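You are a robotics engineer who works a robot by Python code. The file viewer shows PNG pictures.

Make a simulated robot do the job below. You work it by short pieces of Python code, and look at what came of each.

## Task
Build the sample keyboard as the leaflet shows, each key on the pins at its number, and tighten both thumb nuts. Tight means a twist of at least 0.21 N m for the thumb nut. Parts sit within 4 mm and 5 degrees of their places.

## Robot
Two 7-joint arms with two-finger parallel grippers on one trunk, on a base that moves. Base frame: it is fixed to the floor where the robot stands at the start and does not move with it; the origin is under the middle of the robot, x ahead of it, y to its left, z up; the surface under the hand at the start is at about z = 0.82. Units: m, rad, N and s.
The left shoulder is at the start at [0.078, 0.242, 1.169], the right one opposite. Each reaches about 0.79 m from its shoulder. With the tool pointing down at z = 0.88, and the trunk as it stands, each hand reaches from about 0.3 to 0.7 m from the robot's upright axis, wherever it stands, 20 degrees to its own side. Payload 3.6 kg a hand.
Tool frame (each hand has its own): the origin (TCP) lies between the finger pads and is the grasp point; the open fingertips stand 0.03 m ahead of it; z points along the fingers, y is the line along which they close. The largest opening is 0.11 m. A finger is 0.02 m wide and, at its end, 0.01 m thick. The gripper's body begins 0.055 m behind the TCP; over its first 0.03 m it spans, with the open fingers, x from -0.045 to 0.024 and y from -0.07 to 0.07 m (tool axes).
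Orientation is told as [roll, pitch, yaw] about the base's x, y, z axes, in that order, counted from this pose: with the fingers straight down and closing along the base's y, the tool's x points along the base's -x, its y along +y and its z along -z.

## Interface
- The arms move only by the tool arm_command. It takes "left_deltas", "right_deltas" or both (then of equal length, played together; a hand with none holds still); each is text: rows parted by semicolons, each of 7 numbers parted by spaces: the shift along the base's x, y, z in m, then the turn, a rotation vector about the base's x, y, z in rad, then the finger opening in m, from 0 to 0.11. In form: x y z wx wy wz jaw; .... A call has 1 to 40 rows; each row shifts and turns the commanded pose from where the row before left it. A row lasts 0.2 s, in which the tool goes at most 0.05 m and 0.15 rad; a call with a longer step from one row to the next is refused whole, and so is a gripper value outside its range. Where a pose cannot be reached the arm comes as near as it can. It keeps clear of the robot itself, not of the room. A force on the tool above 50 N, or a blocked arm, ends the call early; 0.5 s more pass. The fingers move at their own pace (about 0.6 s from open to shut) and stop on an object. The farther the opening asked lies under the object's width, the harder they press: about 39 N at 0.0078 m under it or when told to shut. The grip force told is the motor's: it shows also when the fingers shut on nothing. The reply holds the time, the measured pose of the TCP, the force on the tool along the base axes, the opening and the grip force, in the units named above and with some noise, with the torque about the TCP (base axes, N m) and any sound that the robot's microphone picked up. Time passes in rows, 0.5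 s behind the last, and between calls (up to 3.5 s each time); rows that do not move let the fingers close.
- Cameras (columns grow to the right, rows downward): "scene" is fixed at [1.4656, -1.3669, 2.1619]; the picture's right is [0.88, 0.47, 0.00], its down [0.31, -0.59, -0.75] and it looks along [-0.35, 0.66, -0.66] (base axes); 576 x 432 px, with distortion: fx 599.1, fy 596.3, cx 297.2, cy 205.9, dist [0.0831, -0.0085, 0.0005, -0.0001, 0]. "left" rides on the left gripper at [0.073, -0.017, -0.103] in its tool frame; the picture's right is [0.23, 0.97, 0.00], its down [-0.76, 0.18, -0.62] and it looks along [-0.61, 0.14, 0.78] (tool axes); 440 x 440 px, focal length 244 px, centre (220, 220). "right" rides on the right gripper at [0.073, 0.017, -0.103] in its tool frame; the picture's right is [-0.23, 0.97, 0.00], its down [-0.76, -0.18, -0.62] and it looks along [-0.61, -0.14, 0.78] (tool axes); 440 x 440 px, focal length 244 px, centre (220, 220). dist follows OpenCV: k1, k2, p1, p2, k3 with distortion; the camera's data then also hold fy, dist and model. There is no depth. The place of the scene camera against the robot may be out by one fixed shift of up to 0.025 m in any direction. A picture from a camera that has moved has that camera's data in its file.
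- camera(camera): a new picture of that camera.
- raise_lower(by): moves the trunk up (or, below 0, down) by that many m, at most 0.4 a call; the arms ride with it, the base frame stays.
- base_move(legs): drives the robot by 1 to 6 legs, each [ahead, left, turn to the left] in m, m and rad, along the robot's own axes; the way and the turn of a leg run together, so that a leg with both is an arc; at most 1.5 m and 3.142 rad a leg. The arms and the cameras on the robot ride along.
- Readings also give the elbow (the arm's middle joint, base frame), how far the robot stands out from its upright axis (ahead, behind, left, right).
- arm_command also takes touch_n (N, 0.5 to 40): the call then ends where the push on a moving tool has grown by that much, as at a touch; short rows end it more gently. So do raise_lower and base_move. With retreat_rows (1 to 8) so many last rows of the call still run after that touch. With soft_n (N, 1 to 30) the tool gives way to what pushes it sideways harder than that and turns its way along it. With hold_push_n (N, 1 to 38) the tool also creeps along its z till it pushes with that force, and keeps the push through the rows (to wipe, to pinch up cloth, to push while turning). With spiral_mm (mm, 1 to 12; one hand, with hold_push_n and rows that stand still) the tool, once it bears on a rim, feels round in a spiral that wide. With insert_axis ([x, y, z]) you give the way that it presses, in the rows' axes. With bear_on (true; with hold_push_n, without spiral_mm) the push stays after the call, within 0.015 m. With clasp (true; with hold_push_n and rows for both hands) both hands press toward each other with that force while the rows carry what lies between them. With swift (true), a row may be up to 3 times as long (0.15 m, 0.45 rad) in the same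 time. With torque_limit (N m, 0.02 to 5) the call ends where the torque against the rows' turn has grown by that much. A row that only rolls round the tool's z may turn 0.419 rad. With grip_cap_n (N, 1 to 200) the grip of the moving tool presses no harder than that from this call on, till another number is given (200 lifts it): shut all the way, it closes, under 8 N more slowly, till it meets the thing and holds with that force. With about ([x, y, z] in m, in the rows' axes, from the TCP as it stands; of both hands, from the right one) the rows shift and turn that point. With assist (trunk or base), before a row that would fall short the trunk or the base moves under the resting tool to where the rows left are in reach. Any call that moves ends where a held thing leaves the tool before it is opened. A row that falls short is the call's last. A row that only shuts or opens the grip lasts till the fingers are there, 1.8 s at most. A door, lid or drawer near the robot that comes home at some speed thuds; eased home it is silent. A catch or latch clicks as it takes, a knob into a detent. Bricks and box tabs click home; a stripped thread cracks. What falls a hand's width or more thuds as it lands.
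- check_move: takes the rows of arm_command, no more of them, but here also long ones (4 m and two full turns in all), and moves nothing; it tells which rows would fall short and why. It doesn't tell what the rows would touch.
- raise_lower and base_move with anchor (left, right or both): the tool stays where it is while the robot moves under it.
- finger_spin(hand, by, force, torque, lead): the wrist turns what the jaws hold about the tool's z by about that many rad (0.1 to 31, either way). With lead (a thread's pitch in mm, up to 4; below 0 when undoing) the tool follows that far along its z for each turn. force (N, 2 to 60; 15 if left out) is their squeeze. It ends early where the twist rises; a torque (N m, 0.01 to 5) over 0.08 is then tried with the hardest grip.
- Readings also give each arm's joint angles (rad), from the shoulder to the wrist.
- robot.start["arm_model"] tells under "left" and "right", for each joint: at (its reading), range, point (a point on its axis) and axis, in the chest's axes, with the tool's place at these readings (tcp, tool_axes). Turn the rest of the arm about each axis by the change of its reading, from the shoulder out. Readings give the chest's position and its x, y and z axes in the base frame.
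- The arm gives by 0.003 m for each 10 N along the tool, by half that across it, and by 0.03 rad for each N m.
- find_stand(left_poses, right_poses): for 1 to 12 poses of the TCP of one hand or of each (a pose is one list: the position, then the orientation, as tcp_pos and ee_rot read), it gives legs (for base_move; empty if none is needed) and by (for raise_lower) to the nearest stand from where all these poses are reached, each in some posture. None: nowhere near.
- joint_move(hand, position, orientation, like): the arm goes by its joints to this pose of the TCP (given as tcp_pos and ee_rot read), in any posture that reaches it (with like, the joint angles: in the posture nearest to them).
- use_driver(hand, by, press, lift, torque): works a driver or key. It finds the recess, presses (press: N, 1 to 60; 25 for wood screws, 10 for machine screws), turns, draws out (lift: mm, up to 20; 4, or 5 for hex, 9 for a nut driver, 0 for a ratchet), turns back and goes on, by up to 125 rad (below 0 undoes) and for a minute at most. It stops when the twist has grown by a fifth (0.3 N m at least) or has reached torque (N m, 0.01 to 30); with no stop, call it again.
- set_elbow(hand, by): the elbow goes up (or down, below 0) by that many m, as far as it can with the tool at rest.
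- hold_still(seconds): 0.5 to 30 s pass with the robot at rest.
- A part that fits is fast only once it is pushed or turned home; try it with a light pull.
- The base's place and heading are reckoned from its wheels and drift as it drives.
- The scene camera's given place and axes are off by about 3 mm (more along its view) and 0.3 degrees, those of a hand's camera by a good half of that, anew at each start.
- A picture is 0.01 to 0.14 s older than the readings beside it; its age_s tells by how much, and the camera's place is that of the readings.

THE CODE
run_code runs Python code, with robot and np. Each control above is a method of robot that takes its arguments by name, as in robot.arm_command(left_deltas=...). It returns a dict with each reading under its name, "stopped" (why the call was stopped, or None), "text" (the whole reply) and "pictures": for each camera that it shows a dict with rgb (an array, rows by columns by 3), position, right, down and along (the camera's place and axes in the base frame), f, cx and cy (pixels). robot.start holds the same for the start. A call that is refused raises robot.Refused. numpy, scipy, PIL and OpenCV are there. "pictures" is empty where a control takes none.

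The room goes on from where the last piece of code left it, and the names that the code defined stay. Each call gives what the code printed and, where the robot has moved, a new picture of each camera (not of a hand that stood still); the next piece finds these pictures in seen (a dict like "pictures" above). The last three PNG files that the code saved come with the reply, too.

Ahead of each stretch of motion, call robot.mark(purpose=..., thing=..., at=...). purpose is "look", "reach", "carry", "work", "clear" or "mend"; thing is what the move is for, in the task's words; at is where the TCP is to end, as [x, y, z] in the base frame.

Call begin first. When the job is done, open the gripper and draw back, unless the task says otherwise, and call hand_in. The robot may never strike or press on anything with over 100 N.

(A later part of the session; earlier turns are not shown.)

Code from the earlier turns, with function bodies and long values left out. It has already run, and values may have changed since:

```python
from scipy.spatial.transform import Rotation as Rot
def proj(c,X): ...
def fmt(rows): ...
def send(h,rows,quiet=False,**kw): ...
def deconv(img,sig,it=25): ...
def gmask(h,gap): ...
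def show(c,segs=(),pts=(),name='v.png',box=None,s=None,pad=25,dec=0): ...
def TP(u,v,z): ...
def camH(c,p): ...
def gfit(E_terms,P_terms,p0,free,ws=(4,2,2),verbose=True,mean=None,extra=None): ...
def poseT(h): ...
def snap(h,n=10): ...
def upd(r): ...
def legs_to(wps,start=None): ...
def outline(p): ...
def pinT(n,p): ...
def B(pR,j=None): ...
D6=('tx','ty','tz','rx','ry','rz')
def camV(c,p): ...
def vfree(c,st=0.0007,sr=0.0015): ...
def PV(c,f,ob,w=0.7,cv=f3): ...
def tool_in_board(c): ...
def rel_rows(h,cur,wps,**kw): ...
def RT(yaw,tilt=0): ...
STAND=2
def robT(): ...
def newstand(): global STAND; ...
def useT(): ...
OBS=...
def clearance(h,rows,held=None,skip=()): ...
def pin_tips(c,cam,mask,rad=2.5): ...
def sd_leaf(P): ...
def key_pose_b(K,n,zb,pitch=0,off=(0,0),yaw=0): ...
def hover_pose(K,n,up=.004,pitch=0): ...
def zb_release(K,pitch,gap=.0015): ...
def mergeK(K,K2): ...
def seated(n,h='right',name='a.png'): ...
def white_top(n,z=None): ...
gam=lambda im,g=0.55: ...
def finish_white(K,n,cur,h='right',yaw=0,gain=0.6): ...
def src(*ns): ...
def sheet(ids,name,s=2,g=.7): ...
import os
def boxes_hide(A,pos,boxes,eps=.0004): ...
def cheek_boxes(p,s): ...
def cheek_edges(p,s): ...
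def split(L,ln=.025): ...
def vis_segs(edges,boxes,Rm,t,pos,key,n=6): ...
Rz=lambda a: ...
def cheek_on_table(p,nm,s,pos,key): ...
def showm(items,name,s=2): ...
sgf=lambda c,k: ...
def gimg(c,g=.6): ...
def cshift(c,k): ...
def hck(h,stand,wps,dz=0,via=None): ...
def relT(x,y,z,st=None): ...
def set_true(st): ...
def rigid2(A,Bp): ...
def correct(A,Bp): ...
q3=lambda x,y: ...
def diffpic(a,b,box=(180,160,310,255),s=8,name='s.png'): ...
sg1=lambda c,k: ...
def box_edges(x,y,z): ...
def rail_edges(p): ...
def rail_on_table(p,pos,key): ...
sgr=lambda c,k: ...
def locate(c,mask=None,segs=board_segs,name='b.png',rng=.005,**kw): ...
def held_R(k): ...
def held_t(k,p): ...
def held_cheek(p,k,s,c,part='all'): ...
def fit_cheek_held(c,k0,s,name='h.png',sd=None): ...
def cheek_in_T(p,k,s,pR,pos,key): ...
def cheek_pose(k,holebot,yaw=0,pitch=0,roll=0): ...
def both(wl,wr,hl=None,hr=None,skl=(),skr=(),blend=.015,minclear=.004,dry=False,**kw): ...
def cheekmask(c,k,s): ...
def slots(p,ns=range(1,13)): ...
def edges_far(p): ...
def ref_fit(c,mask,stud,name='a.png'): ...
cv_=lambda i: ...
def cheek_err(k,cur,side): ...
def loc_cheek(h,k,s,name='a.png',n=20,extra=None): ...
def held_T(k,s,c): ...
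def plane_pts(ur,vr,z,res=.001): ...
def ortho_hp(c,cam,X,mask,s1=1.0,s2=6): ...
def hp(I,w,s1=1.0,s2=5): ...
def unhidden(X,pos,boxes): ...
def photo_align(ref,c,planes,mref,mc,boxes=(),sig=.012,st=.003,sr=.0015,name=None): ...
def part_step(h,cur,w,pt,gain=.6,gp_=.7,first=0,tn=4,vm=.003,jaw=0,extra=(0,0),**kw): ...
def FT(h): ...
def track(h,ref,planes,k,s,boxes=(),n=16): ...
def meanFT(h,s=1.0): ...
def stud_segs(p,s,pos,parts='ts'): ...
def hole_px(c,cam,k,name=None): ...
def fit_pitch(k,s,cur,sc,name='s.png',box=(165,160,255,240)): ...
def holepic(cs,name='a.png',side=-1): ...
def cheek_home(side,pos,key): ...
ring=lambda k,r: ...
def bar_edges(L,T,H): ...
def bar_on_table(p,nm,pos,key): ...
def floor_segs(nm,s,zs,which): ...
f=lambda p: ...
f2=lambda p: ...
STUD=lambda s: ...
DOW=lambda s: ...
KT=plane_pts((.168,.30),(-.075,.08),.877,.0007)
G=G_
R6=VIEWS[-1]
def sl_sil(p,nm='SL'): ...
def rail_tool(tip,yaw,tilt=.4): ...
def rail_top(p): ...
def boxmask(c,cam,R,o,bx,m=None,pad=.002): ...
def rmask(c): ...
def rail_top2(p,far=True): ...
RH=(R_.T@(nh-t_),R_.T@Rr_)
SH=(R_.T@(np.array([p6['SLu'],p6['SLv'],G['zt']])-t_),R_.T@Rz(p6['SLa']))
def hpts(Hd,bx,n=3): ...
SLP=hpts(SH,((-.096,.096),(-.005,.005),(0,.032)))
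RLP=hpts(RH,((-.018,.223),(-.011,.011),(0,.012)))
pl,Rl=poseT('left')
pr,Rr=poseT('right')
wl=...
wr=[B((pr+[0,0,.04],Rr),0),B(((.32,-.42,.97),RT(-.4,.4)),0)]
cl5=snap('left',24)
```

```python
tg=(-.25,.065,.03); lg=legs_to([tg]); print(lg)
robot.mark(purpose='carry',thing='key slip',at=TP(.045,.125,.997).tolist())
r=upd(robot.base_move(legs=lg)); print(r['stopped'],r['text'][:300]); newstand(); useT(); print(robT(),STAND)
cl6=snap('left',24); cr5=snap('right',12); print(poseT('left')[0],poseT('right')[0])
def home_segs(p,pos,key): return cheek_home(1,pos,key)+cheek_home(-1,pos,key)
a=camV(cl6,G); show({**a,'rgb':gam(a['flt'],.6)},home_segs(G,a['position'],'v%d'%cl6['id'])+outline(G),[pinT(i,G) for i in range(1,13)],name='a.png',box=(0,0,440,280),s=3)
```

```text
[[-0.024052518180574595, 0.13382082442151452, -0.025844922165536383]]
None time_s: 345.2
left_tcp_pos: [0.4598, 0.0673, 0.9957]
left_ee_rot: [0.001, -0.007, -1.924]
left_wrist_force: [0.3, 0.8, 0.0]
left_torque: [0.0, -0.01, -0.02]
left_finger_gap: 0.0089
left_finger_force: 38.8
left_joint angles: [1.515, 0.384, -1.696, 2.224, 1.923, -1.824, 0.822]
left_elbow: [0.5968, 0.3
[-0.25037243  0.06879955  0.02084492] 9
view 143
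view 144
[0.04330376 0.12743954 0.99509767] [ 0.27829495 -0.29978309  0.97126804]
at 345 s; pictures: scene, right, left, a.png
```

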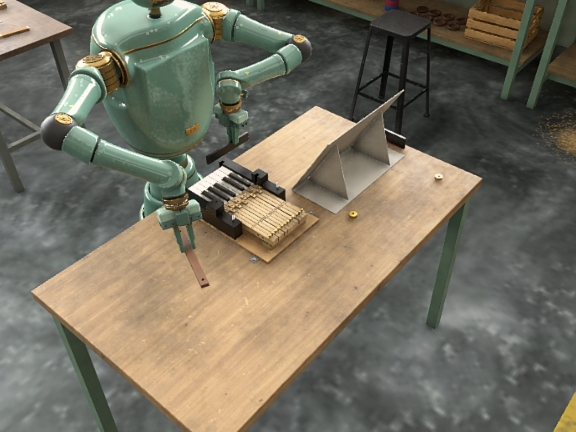

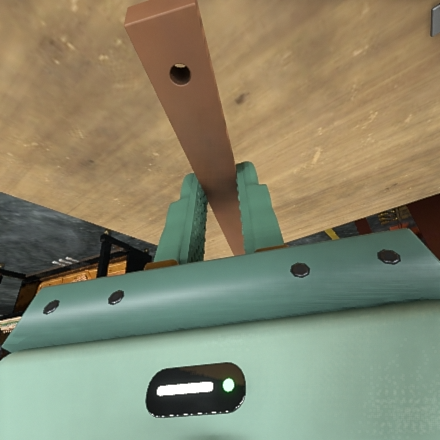

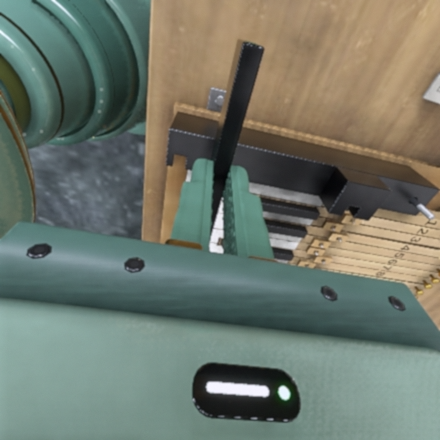

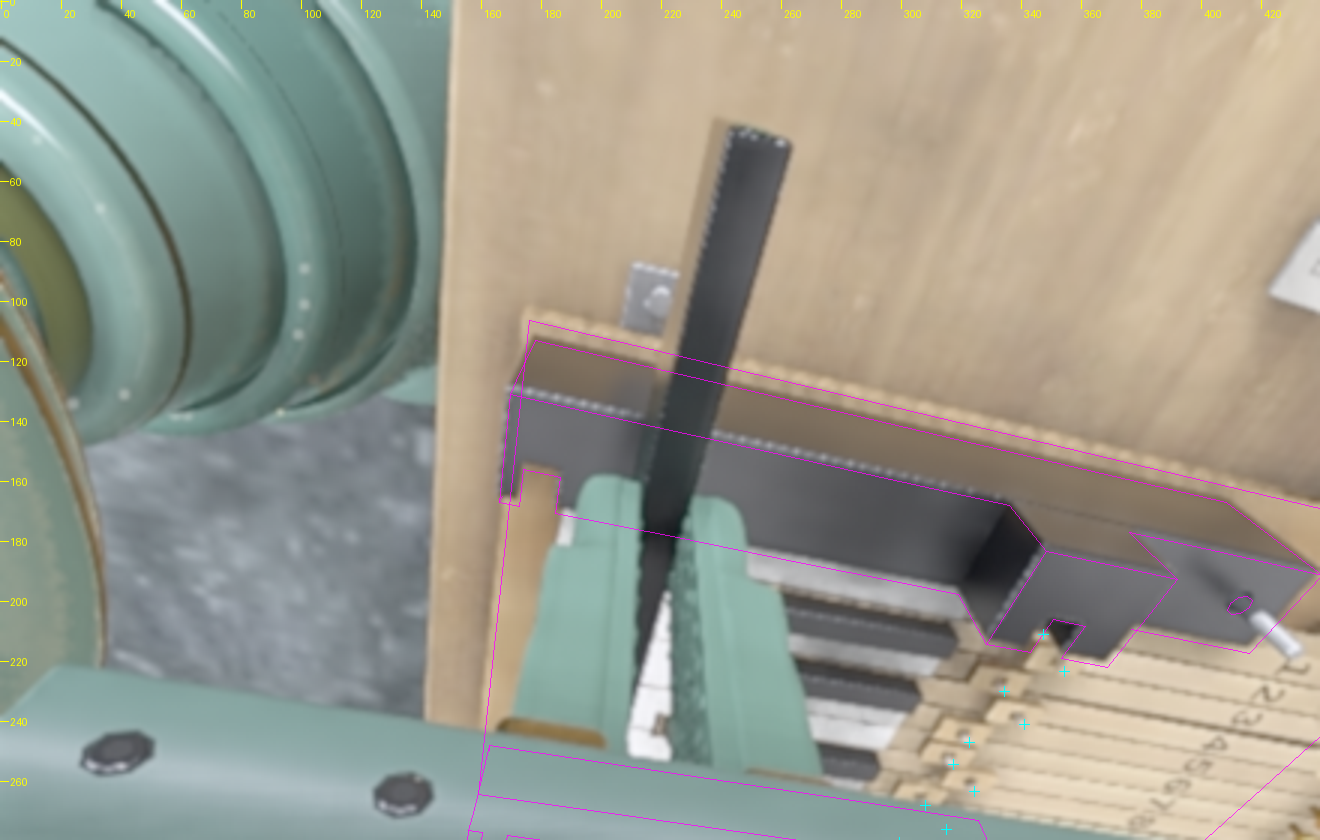

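```python
def heldmask(c,Hd,bx,pad=.002):
    cam=camH(c,G); m=gmask(c['hand'],c['gap']); return boxmask(c,cam,Hd[1],Hd[0],bx,m,pad)
def cheek_bx_T():
    out=[]
    for side in(1,-1):
        o=np.array([*STUD(side),G['zb']])
        out+=[tuple((b[k][0]+o[k]-.001,b[k][1]+o[k]+.001) for k in range(3)) for b in cheek_boxes(G,-side)]
    return out
CBX=cheek_bx_T()
slb2=((-.096,.096),(-.005,.005),(0,.032))
for c_ in(cl5,cl6): c_['mask2']=heldmask(c_,SH,slb2)
for j,a_ in enumerate(D6): G['V%d'%cl6['id']+a_]=[.001,.002,0,0,0,0][j]
TL2=plane_pts((-.015,.235),(.15,.26),G['zt'])
G.update(photo_align(R6,cl6,[TL2,KT],R6['mask2'],cl6['mask2'],CBX,name='b.png',sr=.004))
a=camV(cl6,G); show({**a,'rgb':gam(a['flt'],.6)},home_segs(G,a['position'],'v%d'%cl6['id'])+outline(G),[pinT(i,G) for i in range(1,13)],name='a.png',box=(140,70,440,280),s=4)
```

```text
photo [ -5.25   2.2  -10.33  -6.57 -34.42 -14.17] ± [0.44 0.41 0.37 1.21 1.56 0.88] n [9204, 11726] ncc [0.93, 0.47]
at 345 s; pictures: b.png, a.png
```

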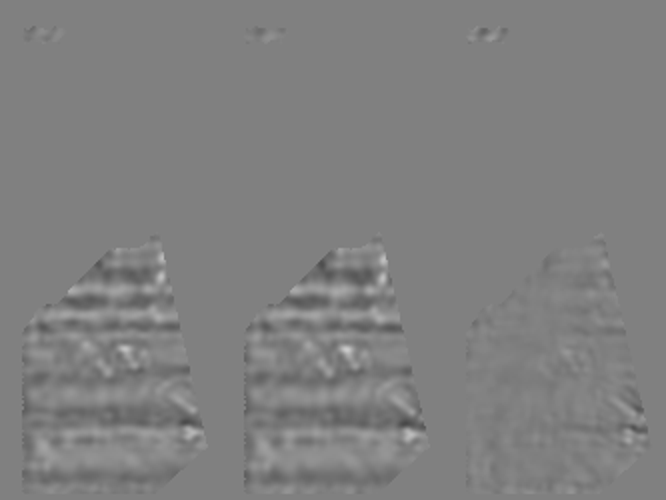

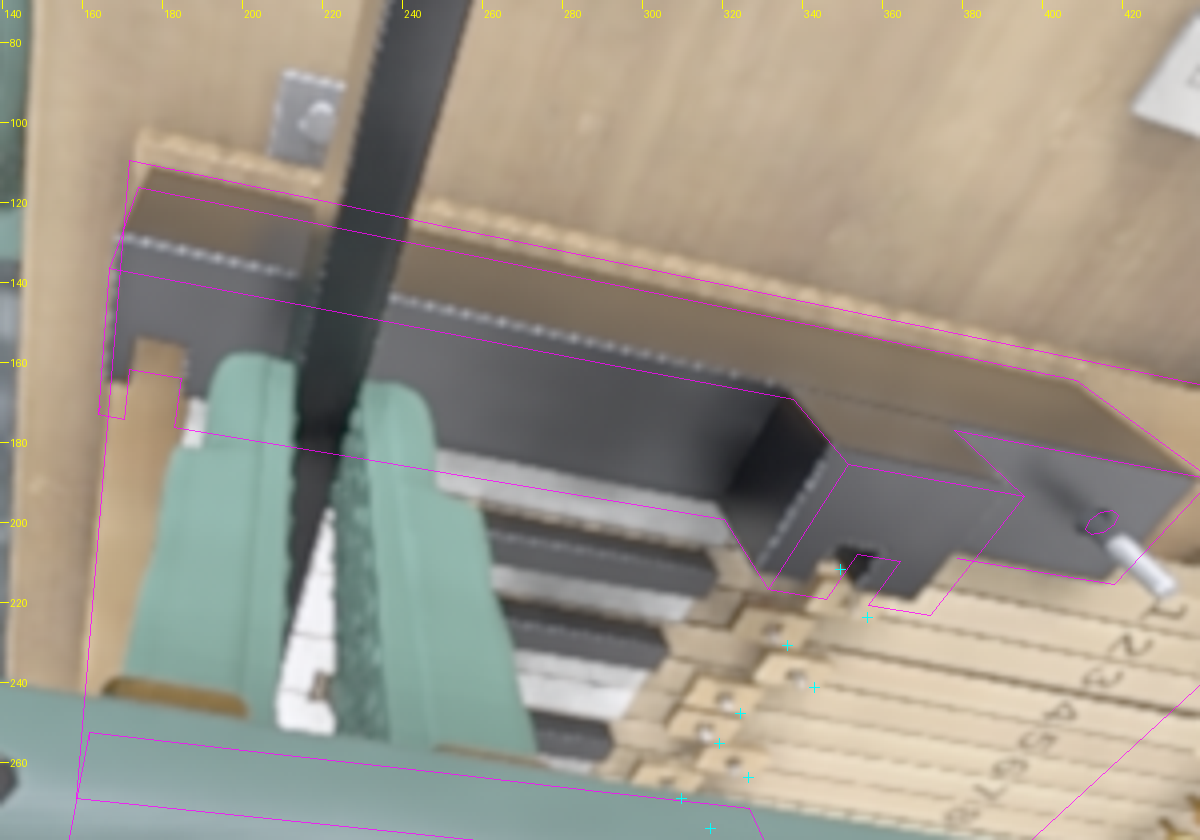

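```python
def zeroV(c):
    for a_ in D6: G['V%d'%c['id']+a_]=0.
def fitV(c,segs,pts={},st=.003,sr=.004,ws=(3,2,1.5),wp=.6):
    cb={**c,'mask':c['mask2']}; fr=vfree(c,st,sr)
    P=[PV(c,pinT,pts,wp,lambda a,b:(a,b))] if pts else []
    p=gfit([(lambda p:camV(cb,p),lambda p:segs,.3)],P,G,fr,ws=ws,mean={k:0 for k in fr})
    for k in fr: G[k]=p[k]
    return camV(c,G)
zeroV(cl6); a=camV(cl6,G)
sg=[s for s in cheek_home(1,a['position'],'v%d'%cl6['id'])]
a=fitV(cl6,sg)
tips=pin_tips(cl6,a,cl6['mask2'],rad=2.5); print(tips)
show({**a,'rgb':gam(a['flt'],.6)},home_segs(G,a['position'],'v%d'%cl6['id'])+outline(G)+stud_segs(G,1,a['position']) if False else home_segs(G,a['position'],'v%d'%cl6['id'])+outline(G),[pinT(i,G) for i in range(1,13)],name='a.png',box=(140,70,440,280),s=4)
```

```text
V143tx 1.06±0.62, V143ty 1.03±0.49, V143tz 0.59±0.46, V143rx -8.78±1.94, V143ry 1.10±2.26, V143rz -1.12±1.09
  n/med: [(442, 0.23)]
{2: (np.float64(353.98504240599874), np.float64(222.84097154722323)), 3: (np.float64(333.64033763649985), np.float64(229.3304613393504)), 4: (np.float64(340.03556838424237), np.float64(240.6295685487687)), 5: (np.float64(321.73857206339693), np.float64(246.04858234852867)), 6: (np.float64(316.3299531587419), np.float64(253.51548671854238))}
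at 345 s; pictures: a.png
```

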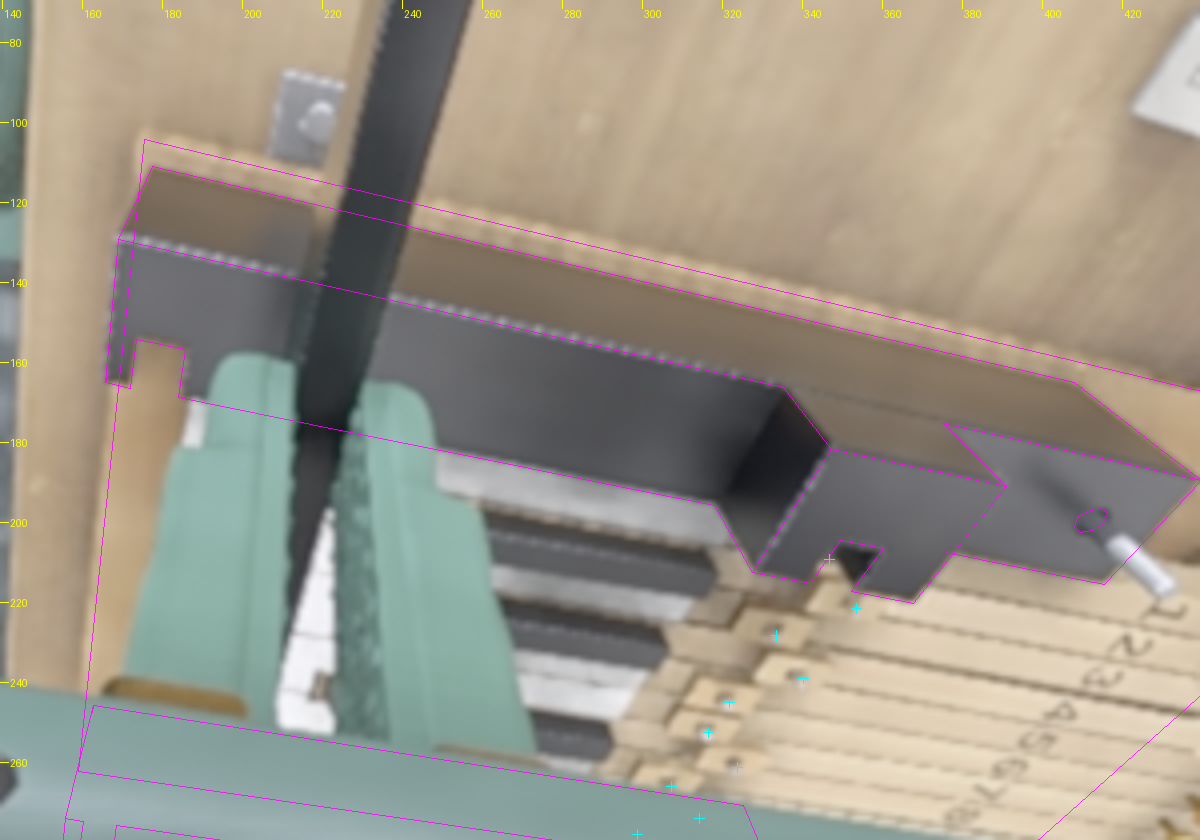

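```python
def bar_pose(Hd,endpt,Lh,yaw=0,lead=0,roll=0,sgn=1):
    """tool pose that puts the bottom middle of the bar's seen end at endpt; the bar runs along v"""
    Rb=Rz(sgn*np.pi/2+yaw)@Rot.from_euler('xy',[roll,lead]).as_matrix(); R=Rb@Hd[1].T; return np.array(endpt)-R@(Hd[0]+Hd[1]@[Lh,0,0]),R
def bar_err(Hd,cur,Lh,sgn=1):
    Rb=cur[1]@Hd[1]; o=cur[0]+cur[1]@Hd[0]; a,b=o+Rb@[Lh,0,0],o-Rb@[Lh,0,0]
    print('near end',(a*1000).round(2),'far end',(b*1000).round(2),'roll,lead,yaw',(Rot.from_matrix(Rz(-sgn*np.pi/2)@Rb).as_euler('xyz')*1000).round(1)); return a,b
LH=G['SLL']/2
cur=tool_in_board(cl6); bar_err(SH,cur,LH); print(cur[0],poseT('left')[0])
w=bar_pose(SH,(.015,.0965,.893),LH,lead=.03)
# half way between the seen and the reckoned start pose
pl,Rl=poseT('left'); curm=((cur[0]+pl)/2,Rot.from_matrix([cur[1],Rl]).mean().as_matrix())
rows=rel_rows('left',curm,[(w[0]+[0,.004,.012],w[1],0)],vmax=.035)+[[0,0,0,0,0,0,0]]
rows=rel_rows('left',curm,[(w[0]+[0,0,.012],w[1],0),(*w,0)],vmax=.03,blend=.01)
print(np.round(rows,4)); print(robot.check_move(left_deltas=fmt(rows))['text']); clearance('left',rows,SLP)
robot.mark(purpose='carry',thing='key slip',at=TP(*bar_pose(SH,(.015,.0965,.858),LH)[0]).tolist())
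r=send('left',rows)
cl7=snap('left',32); cl7['mask2']=heldmask(cl7,SH,slb2); zeroV(cl7); FT('left')
a=camV(cl7,G); show({**a,'rgb':gam(a['flt'],.6)},home_segs(G,a['position'],'v%d'%cl7['id'])+outline(G),[pinT(i,G) for i in range(1,13)],name='a.png',box=(140,0,440,280),s=4)
```

```text
near end [ 44.98 195.18 940.94] far end [ 43.68   3.99 944.69] roll,lead,yaw [-3.2 19.7 -6.8]
[0.04417242 0.12754876 0.99630624] [0.04330376 0.12743954 0.99509767]
[[-0.0084 -0.0115 -0.0048 -0.0017  0.0012  0.0009  0.    ]
 [-0.0168 -0.0229 -0.0096 -0.0035  0.0024  0.0017  0.    ]
 [-0.0168 -0.0229 -0.0096 -0.0035  0.0024  0.0017  0.    ]
 [-0.0159 -0.0218 -0.0106 -0.0035  0.0024  0.0017  0.    ]
 [-0.0025 -0.0034 -0.0119 -0.0003  0.0002  0.0002  0.    ]]
every row is in reach
clear(mm,row): {'hand-keys': (29, 5), 'held-keys': (7, 5), 'held-CR': (12, 5), 'held-CL': (7, 5)}
left t 346.5 pos [0.3988, -0.0182, 0.9484] rot [-0.005, -0.018, -1.914] F [-0.7, -0.6, -1.2] T [0.02, -0.04, 0.01] gap 0.0089 grip 38.9 stopped: None
    left joints allow a turn about the tool's z of: [4.363, -0.524] | stops so far: 1, the hardest at 63 N
view 145
force [-0.5 -0.8 -1.2] torque [ 0.03 -0.03  0.01]
at 347 s; pictures: scene, right, left, a.png
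```

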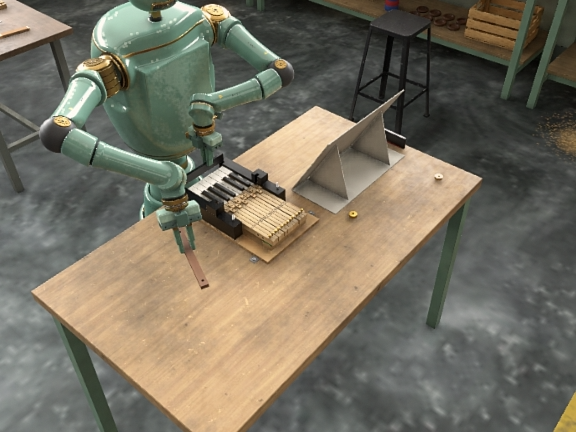

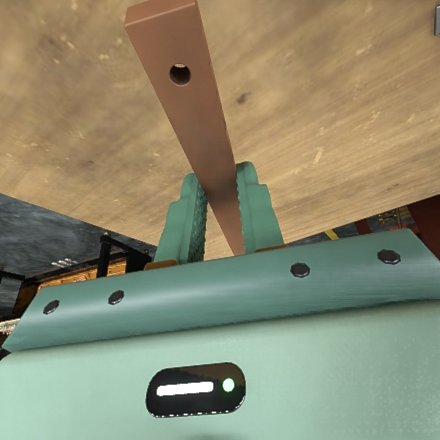

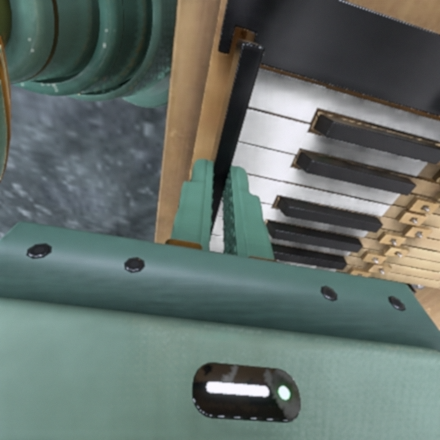

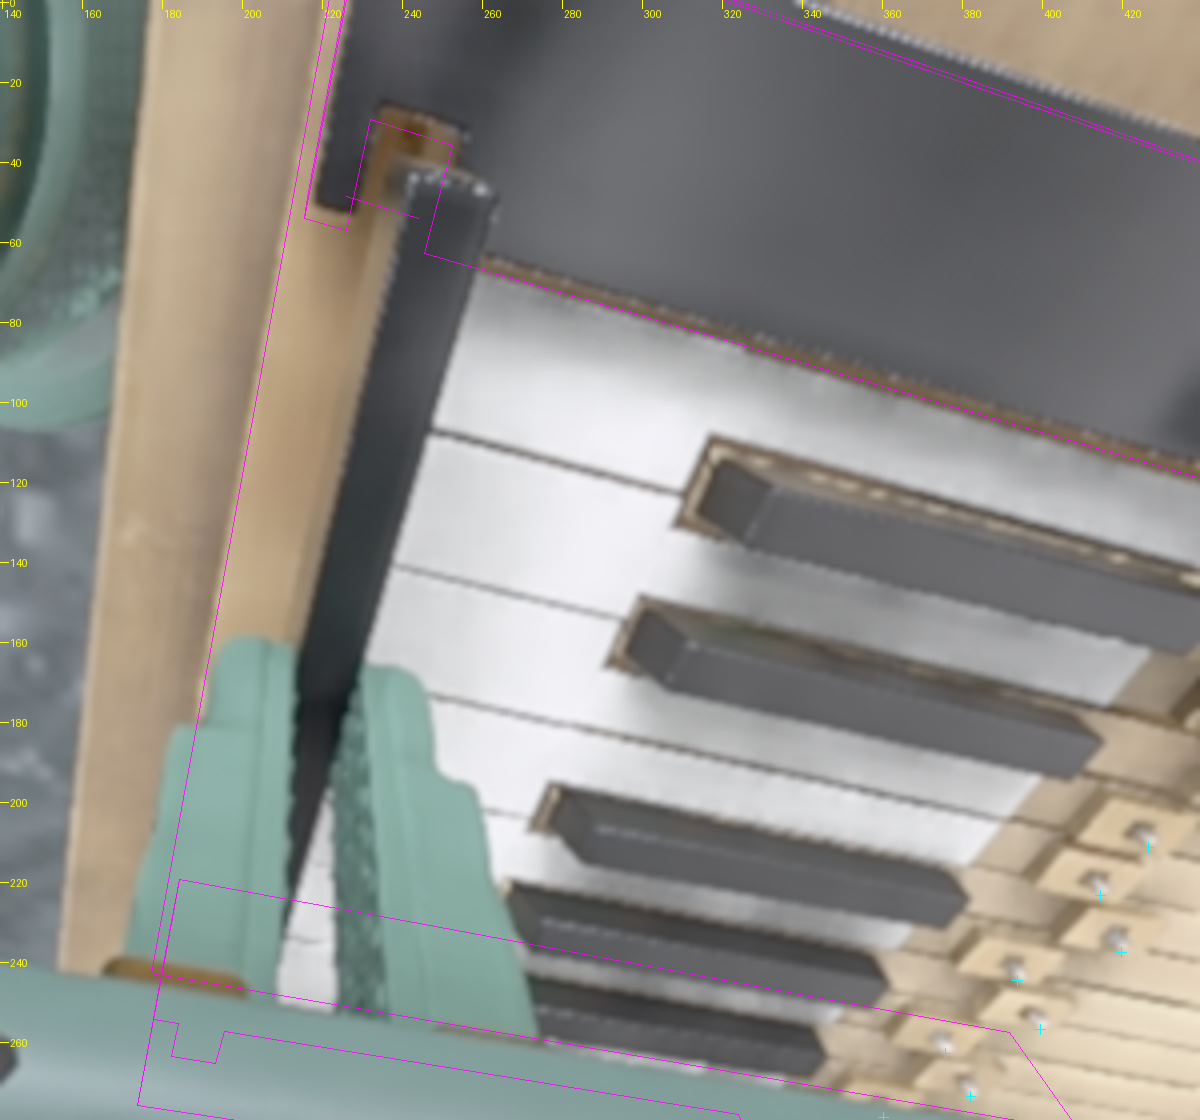

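```python
def top_segs(side,pos,key,umin=-1,umax=1,zmin=.88):
    return [s for s in cheek_home(side,pos,key) if min(s[0][2],s[1][2])>zmin and umin<(s[0][0]+s[1][0])/2<umax]
for j,a_ in enumerate(D6): G['V%d'%cl7['id']+a_]=[-.001,.001,0,-.006,0,0][j]
a=camV(cl7,G)
sg=top_segs(1,a['position'],'v%d'%cl7['id'])+[(np.array([0,v0,G['zb']]),np.array([0,v0+.04,G['zb']])) for v0 in(.0,.04)]
a=fitV(cl7,sg,ws=(4,2))
tips=pin_tips(cl7,a,cl7['mask2'],rad=2.5); print(list(tips))
a=fitV(cl7,sg,tips,ws=(2,1.5))
def slip_segs(cur,Hd=None,Lh=None,T=.005,H=.032):
    Hd=SH if Hd is None else Hd; Lh=LH if Lh is None else Lh; Rb=cur[1]@Hd[1]; o=cur[0]+cur[1]@Hd[0]
    return [(o+Rb@a_,o+Rb@b_) for a_,b_ in box_edges((0,Lh),(-T,T),(0,H))]
cur=tool_in_board(cl7); bar_err(SH,cur,LH)
show({**a,'rgb':gam(a['flt'],.6)},sg,[pinT(i,G) for i in range(1,13)],name='a.png',box=(140,0,440,280),s=4)
dc={**a,'flt':deconv(a['flt'],1.0,20).astype(float)}
showm([(dc,[],(212,15,272,75),10),(dc,sg+slip_segs(cur),(212,15,272,75),10)],'b.png'); os.remove('_t.png')
```

```text
V145tx -1.52±0.44, V145ty -0.76±0.62, V145tz -9.45±0.46, V145rx -0.26±3.92, V145ry -7.99±2.47, V145rz 7.36±1.39
  n/med: [(206, 0.24)]
[]
V145tx -1.57±0.42, V145ty -0.77±0.62, V145tz -9.43±0.46, V145rx -0.25±3.92, V145ry -8.19±2.41, V145rz 7.52±1.39
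  n/med: [(212, 0.23)]
near end [ 17.09  93.76 882.79] far end [ 19.56 -97.41 886.87] roll,lead,yaw [-6.8 21.3 12.9]
at 347 s; pictures: a.png, b.png
```

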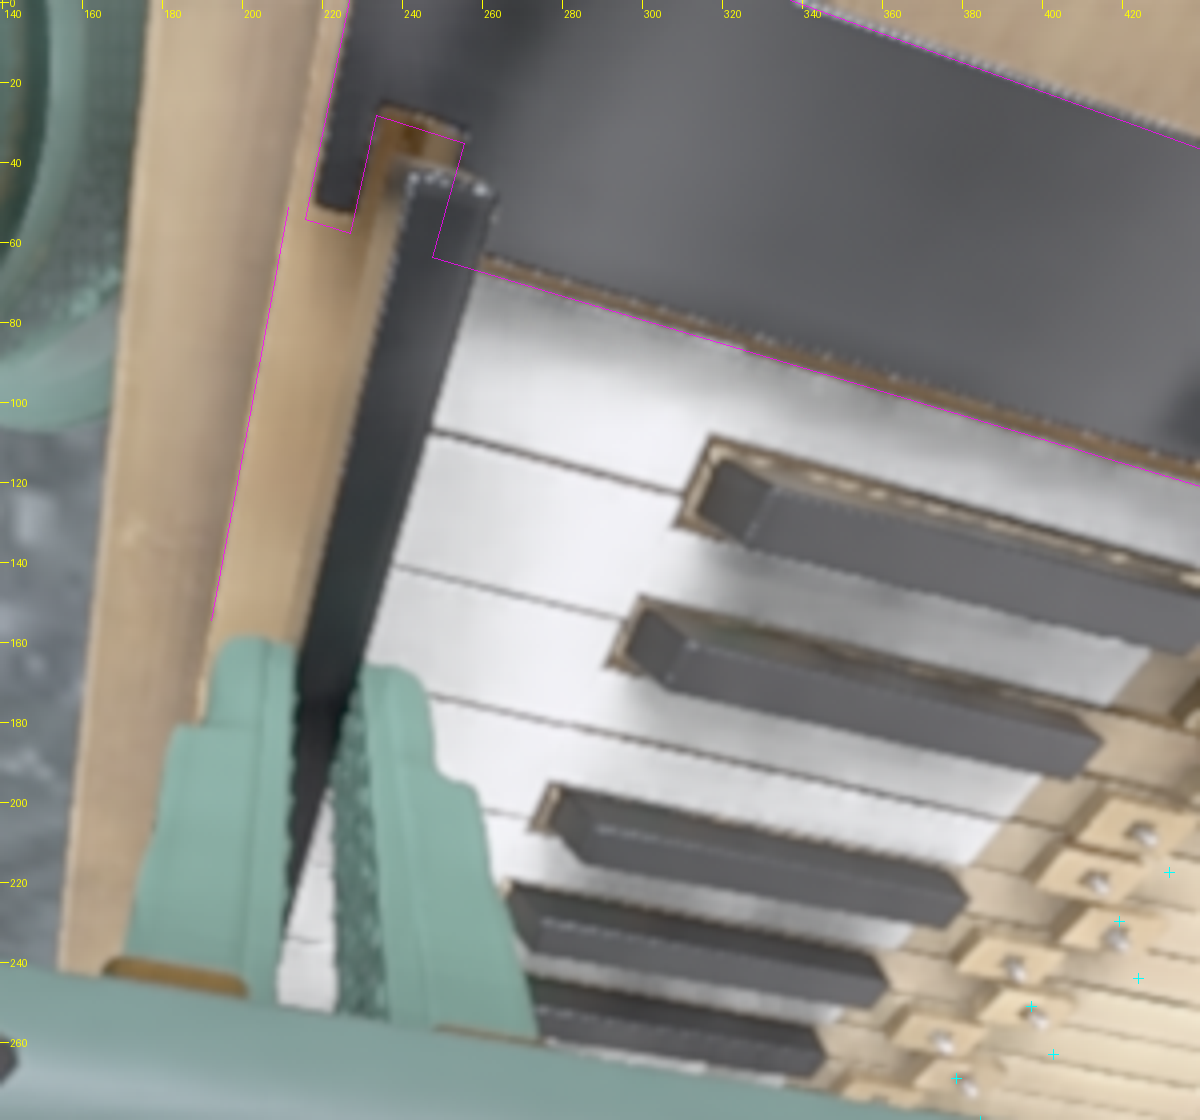

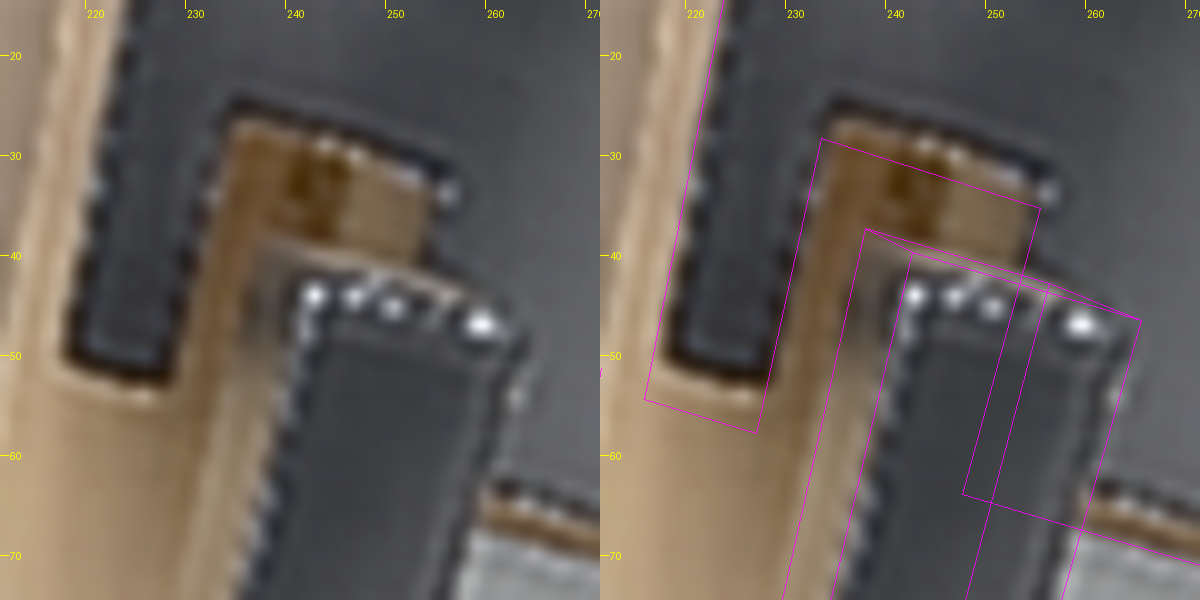

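```python
zeroV(cl7); a=camV(cl7,G); zc=G['zb']+G['ch']; su=STUD(1)[0]; sv=STUD(1)[1]
vi=sv-G['cw']-G['cy_']; print(vi,su+G['cf'],su+G['cs0'],su+G['cs1'],vi+G['csd'])
P3=[(su+G['cs0'],vi+G['csd'],zc),(su+G['cs1'],vi+G['csd'],zc),(su+G['cf'],vi,zc),(su+G['cs0'],vi,zc)]
UV=[(233.8,25.2),(255.3,31.5),(217.3,50.2),(227.6,53.2)]
tips={2:(425,207.3),3:(413.5,219.6),4:(418.8,233.5),5:(393,241.3),6:(398.3,253),7:(375,259.8)}
print({n:proj(a,pinT(n,G))[0].round(1) for n in range(1,10)})
```

```text
0.08404941284723469 0.0026467883423546 0.008720956495892829 0.02021355120882304 0.096714196795436
{1: array([487.9, 148.8]), 2: array([489.1, 171.6]), 3: array([454.4, 183. ]), 4: array([457.4, 201.9]), 5: array([426.6, 211.3]), 6: array([414.6, 223.5]), 7: array([419.8, 237.6]), 8: array([393.9, 244.6]), 9: array([399.6, 256.8])}
at 347 s; pictures: none, as the robot has not moved
```

```python
tips7=dict(zip(range(5,11),[(425,207.3),(413.5,219.6),(418.8,233.5),(393,241.3),(398.3,253),(375,259.8)]))
fr=vfree(cl7,.003,.006)
p=gfit([],[PV(cl7,pinT,tips7,.5,lambda a,b:(a,b)),(lambda p:camV(cl7,p),lambda p:np.array(P3)+[.0006,0,0],UV,.5)],G,fr,mean={k:0 for k in fr})
for k in fr: G[k]=p[k]
a=camV(cl7,G); tips7=pin_tips(cl7,a,cl7['mask2'],rad=2.5); print({k:np.round(v,1) for k,v in tips7.items()})
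# view 141
zeroV(cl5); a5=camV(cl5,G)
show({**a5,'rgb':gam(a5['flt'],.6)},home_segs(G,a5['position'],'v%d'%cl5['id'])+outline(G),[pinT(i,G) for i in range(1,13)],name='a.png',box=(110,0,440,280),s=4)
```

```text
V145tx -0.54±0.83, V145ty -1.61±0.85, V145tz 2.42±1.18, V145rx -1.67±5.12, V145ry -3.60±5.07, V145rz 1.49±1.24
  n/med: [(12, 0.21), (8, 0.12)]
{5: array([427. , 209.5]), 9: array([400. , 255.4]), 10: array([376. , 261.2])}
at 347 s; pictures: a.png
```

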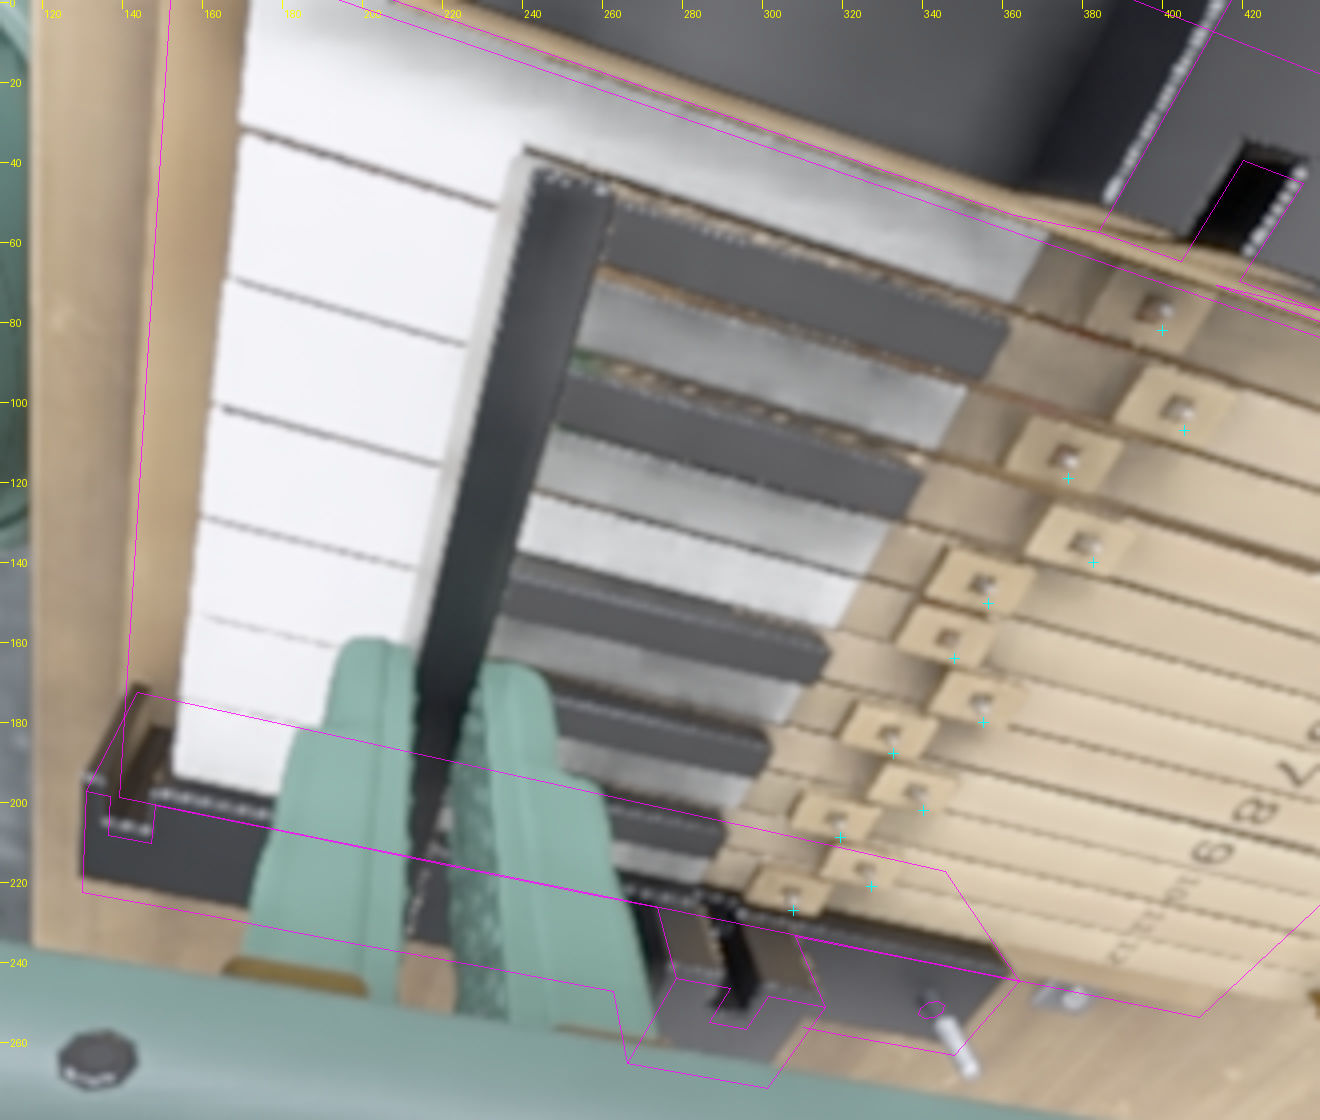

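```python
def cheek_at(p,side,pos,key,zmin=0,sel=None):
    n='L' if side==1 else 'R'
    sg=vis_segs(cheek_edges(p,-side),cheek_boxes(p,-side),Rz(p['c%sa'%n]),np.array([p['c%su'%n],p['c%sv'%n],p['zb']]),pos,('home',side,key))
    return [s for s in sg if min(s[0][2],s[1][2])>zmin]
G.update(cLu=.2610,cLv=.1022,cLa=0.,cRu=.2608,cRv=-.1023,cRa=0.,wfu=.0254,wp=.0235,teu=-.025,tea=0.,bfu=0.)
def gaps(p,u0=.03,u1=.066): return [(np.array([u0,k*p['wp'],.877]),np.array([u1,k*p['wp'],.877])) for k in(-2.5,-1.5,-.5,.5,1.5,2.5)]
def vline(u,z,v0,v1,a=0,n=3):
    vs=np.linspace(v0,v1,n+1); return [(np.array([u+a*x,x,z]),np.array([u+a*y,y,z])) for x,y in zip(vs[:-1],vs[1:])]
# rough start for view 141 from pin tips
a5=camV(cl5,G); ini={n:tuple(proj(a5,pinT(n,G))[0]+[-.3,-4.2]) for n in range(1,13)}
fr=vfree(cl5,.003,.006); p=gfit([],[PV(cl5,pinT,ini,.5,lambda a,b:(a,b))],G,fr,mean={k:0 for k in fr})
for k in fr: G[k]=p[k]
a5=camV(cl5,G); tips5=pin_tips(cl5,a5,cl5['mask2'],rad=2.); print({k:(np.array(v)-proj(a5,pinT(k,G))[0]).round(1) for k,v in tips5.items()})
dc={**a5,'flt':deconv(a5['flt'],1.0,20).astype(float)}; a7=camV(cl7,G); dc7={**a7,'flt':deconv(a7['flt'],1.0,20).astype(float)}
def cross(P,r=.0012): return [s for q in P for s in((q-[r,0,0],q+[r,0,0]),(q-[0,r,0],q+[0,r,0]))]
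PX=cross([np.array(pinT(i,G)) for i in range(1,13)])
showm([(dc,PX,(335,60,415,170),7),(dc7,PX,(365,190,440,280),8)],'a.png'); os.remove('_t.png')
```

```text
V141tx -0.36±1.28, V141ty -1.56±1.30, V141tz 3.31±1.17, V141rx -5.39±4.47, V141ry -1.47±5.24, V141rz 1.57±3.68
  n/med: [(24, 0.07)]
{1: array([ 1.4, -0.5]), 2: array([1.3, 0.3]), 3: array([1.1, 0.2]), 4: array([1.4, 0.8]), 5: array([1.1, 1. ]), 7: array([0.7, 1. ]), 8: array([0.5, 1.6]), 10: array([0.7, 1.6]), 12: array([0.5, 1.9])}
at 347 s; pictures: a.png
```

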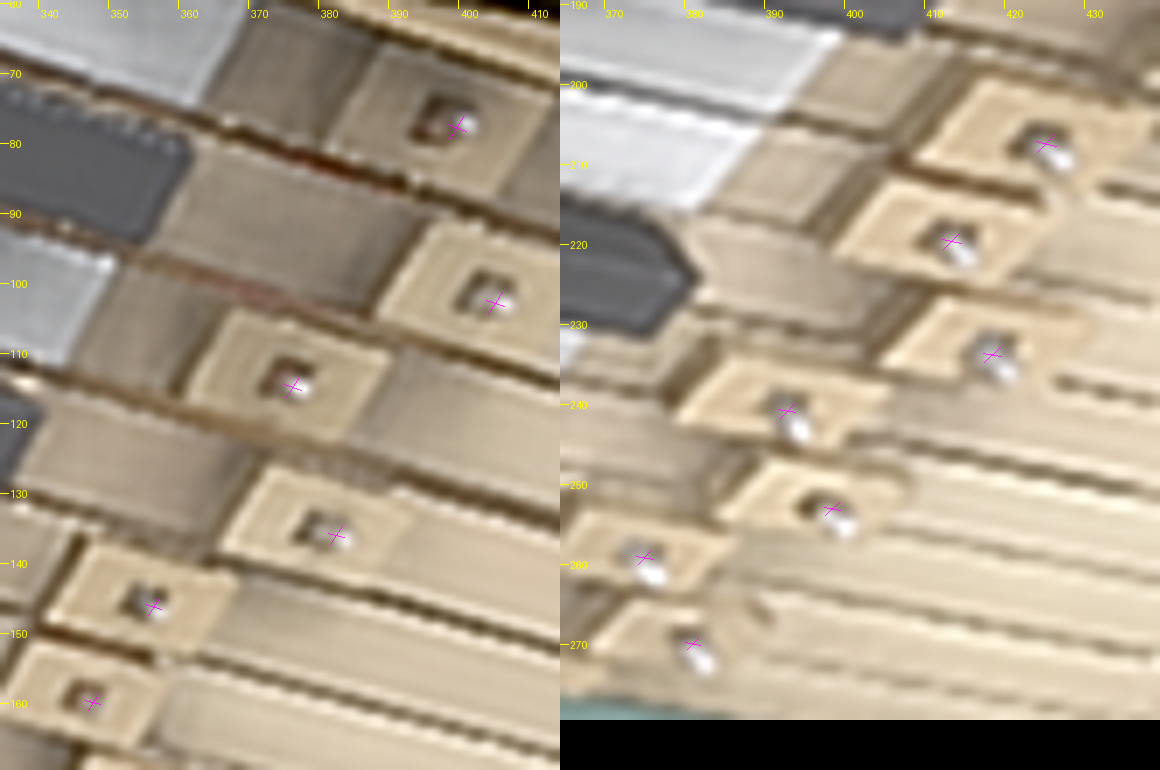

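```python
for c_ in(cl5,cl6,cl7): c_['dc']=deconv(c_['flt'],1.0,12).astype(float)
def tips_dc(c,cam,off=(0,0),rad=2.2): return pin_tips({'flt':c['dc']},{**cam,'cx':cam['cx']+off[0],'cy':cam['cy']+off[1]},c['mask2'],rad)
t5=tips_dc(cl5,camV(cl5,G),(1,.8)); t7=tips_dc(cl7,camV(cl7,G),(1.3,1.8)); t6={k:v for k,v in tips_dc(cl6,camV(cl6,G),(0,.8)).items() if k>2}
print(list(t5),list(t6),list(t7))
idp=lambda a,b:(a,b)
for c_,t_ in((cl5,t5),(cl7,t7)):
    fr=vfree(c_,.002,.005); P=[PV(c_,pinT,t_,.6,idp)]+([(lambda p:camV(cl7,p),lambda p:np.array(P3)+[.0006,.0004,0],UV,.5)] if c_ is cl7 else [])
    p=gfit([],P,G,fr,mean={k:0 for k in fr})
    for k in fr: G[k]=p[k]
pos={c_['id']:camV(c_,G)['position'] for c_ in(cl5,cl6,cl7)}
def M2(c): return {**c,'mask':c['mask2']}
m5,m6,m7=M2(cl5),M2(cl6),M2(cl7)
S5=lambda p:cheek_at(p,-1,pos[141],'v141',.88)+cheek_at(p,1,pos[141],'v141',.88)+vline(p['wfu'],.877,-.07,.08)+vline(p['teu'],p['zt'],-.12,.1,p['tea'])
S6=lambda p:cheek_at(p,1,pos[143],'v143',.88)+vline(p['teu'],p['zt'],0,.22,p['tea'])
S7=lambda p:cheek_at(p,1,pos[145],'v145',.88)+vline(p['teu'],p['zt'],-.09,.1,p['tea'])
fr={**vfree(cl5,.002,.005),**vfree(cl6,.002,.005),**vfree(cl7,.002,.005),'cLu':.0007,'cLv':.0007,'cLa':.003,'cRu':.0007,'cRv':.0007,'cRa':.003,'wfu':.001,'teu':.003,'tea':.01}
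pj=gfit([(lambda p:camV(m5,p),S5,.3),(lambda p:camV(m6,p),S6,.3),(lambda p:camV(m7,p),S7,.3)],[PV(cl5,pinT,t5,.6,idp),PV(cl6,pinT,t6,.4,idp),PV(cl7,pinT,t7,.6,idp)],G,fr,ws=(2,1.5,1.2),mean={k:0 for k in fr if k[0]=='V'})
a5=camV(cl5,pj); a7=camV(cl7,pj)
show({**a5,'rgb':gam(cl5['dc'],.6)},S5(pj),[pinT(i,G) for i in range(1,13)],name='a.png',box=(110,0,440,280),s=4)
show({**a7,'rgb':gam(cl7['dc'],.6)},S7(pj),[pinT(i,G) for i in range(1,13)],name='b.png',box=(140,0,440,280),s=4)
```

```text
[1, 2, 3, 4, 5, 6, 7, 8, 9, 10, 11, 12] [3, 4, 5, 6] [5, 6, 7, 8, 9, 10]
V141tx 0.94±1.02, V141ty -2.29±1.02, V141tz 0.00±0.93, V141rx -1.73±3.58, V141ry -1.40±4.16, V141rz -1.52±3.02
  n/med: [(24, 0.14)]
V145tx -0.01±0.66, V145ty -1.33±0.67, V145tz 0.40±0.93, V145rx -1.47±4.06, V145ry -0.76±4.05, V145rz 0.78±1.05
  n/med: [(12, 0.12), (8, 0.11)]
V141tx 0.32±0.66, V141ty -1.61±0.58, V141tz 0.18±0.31, V141rx -4.27±2.35, V141ry -2.90±2.14, V141rz -1.63±1.37, V143tx 1.30±0.72, V143ty -0.25±0.77, V143tz 1.08±0.55, V143rx -3.22±3.46, V143ry 0.33±2.26, V143rz 0.70±1.82, V145tx 0.45±0.57, V145ty -1.75±0.65, V145tz 0.92±0.46, V145rx -1.38±3.30, V145ry 2.23±2.79, V145rz 2.48±1.55, cLu 261.01±0.23, cLv 102.05±0.20, cLa 2.58±1.45, cRu 259.94±0.32, cRv -101.55±0.33, cRa 0.37±2.18, wfu 23.91±0.29, teu -24.96±0.34, tea -0.93±3.17
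  n/med: [(405, 0.28), (333, 0.27), (220, 0.25), (24, 0.17), (8, 0.52), (12, 0.11)]
at 347 s; pictures: a.png, b.png
```

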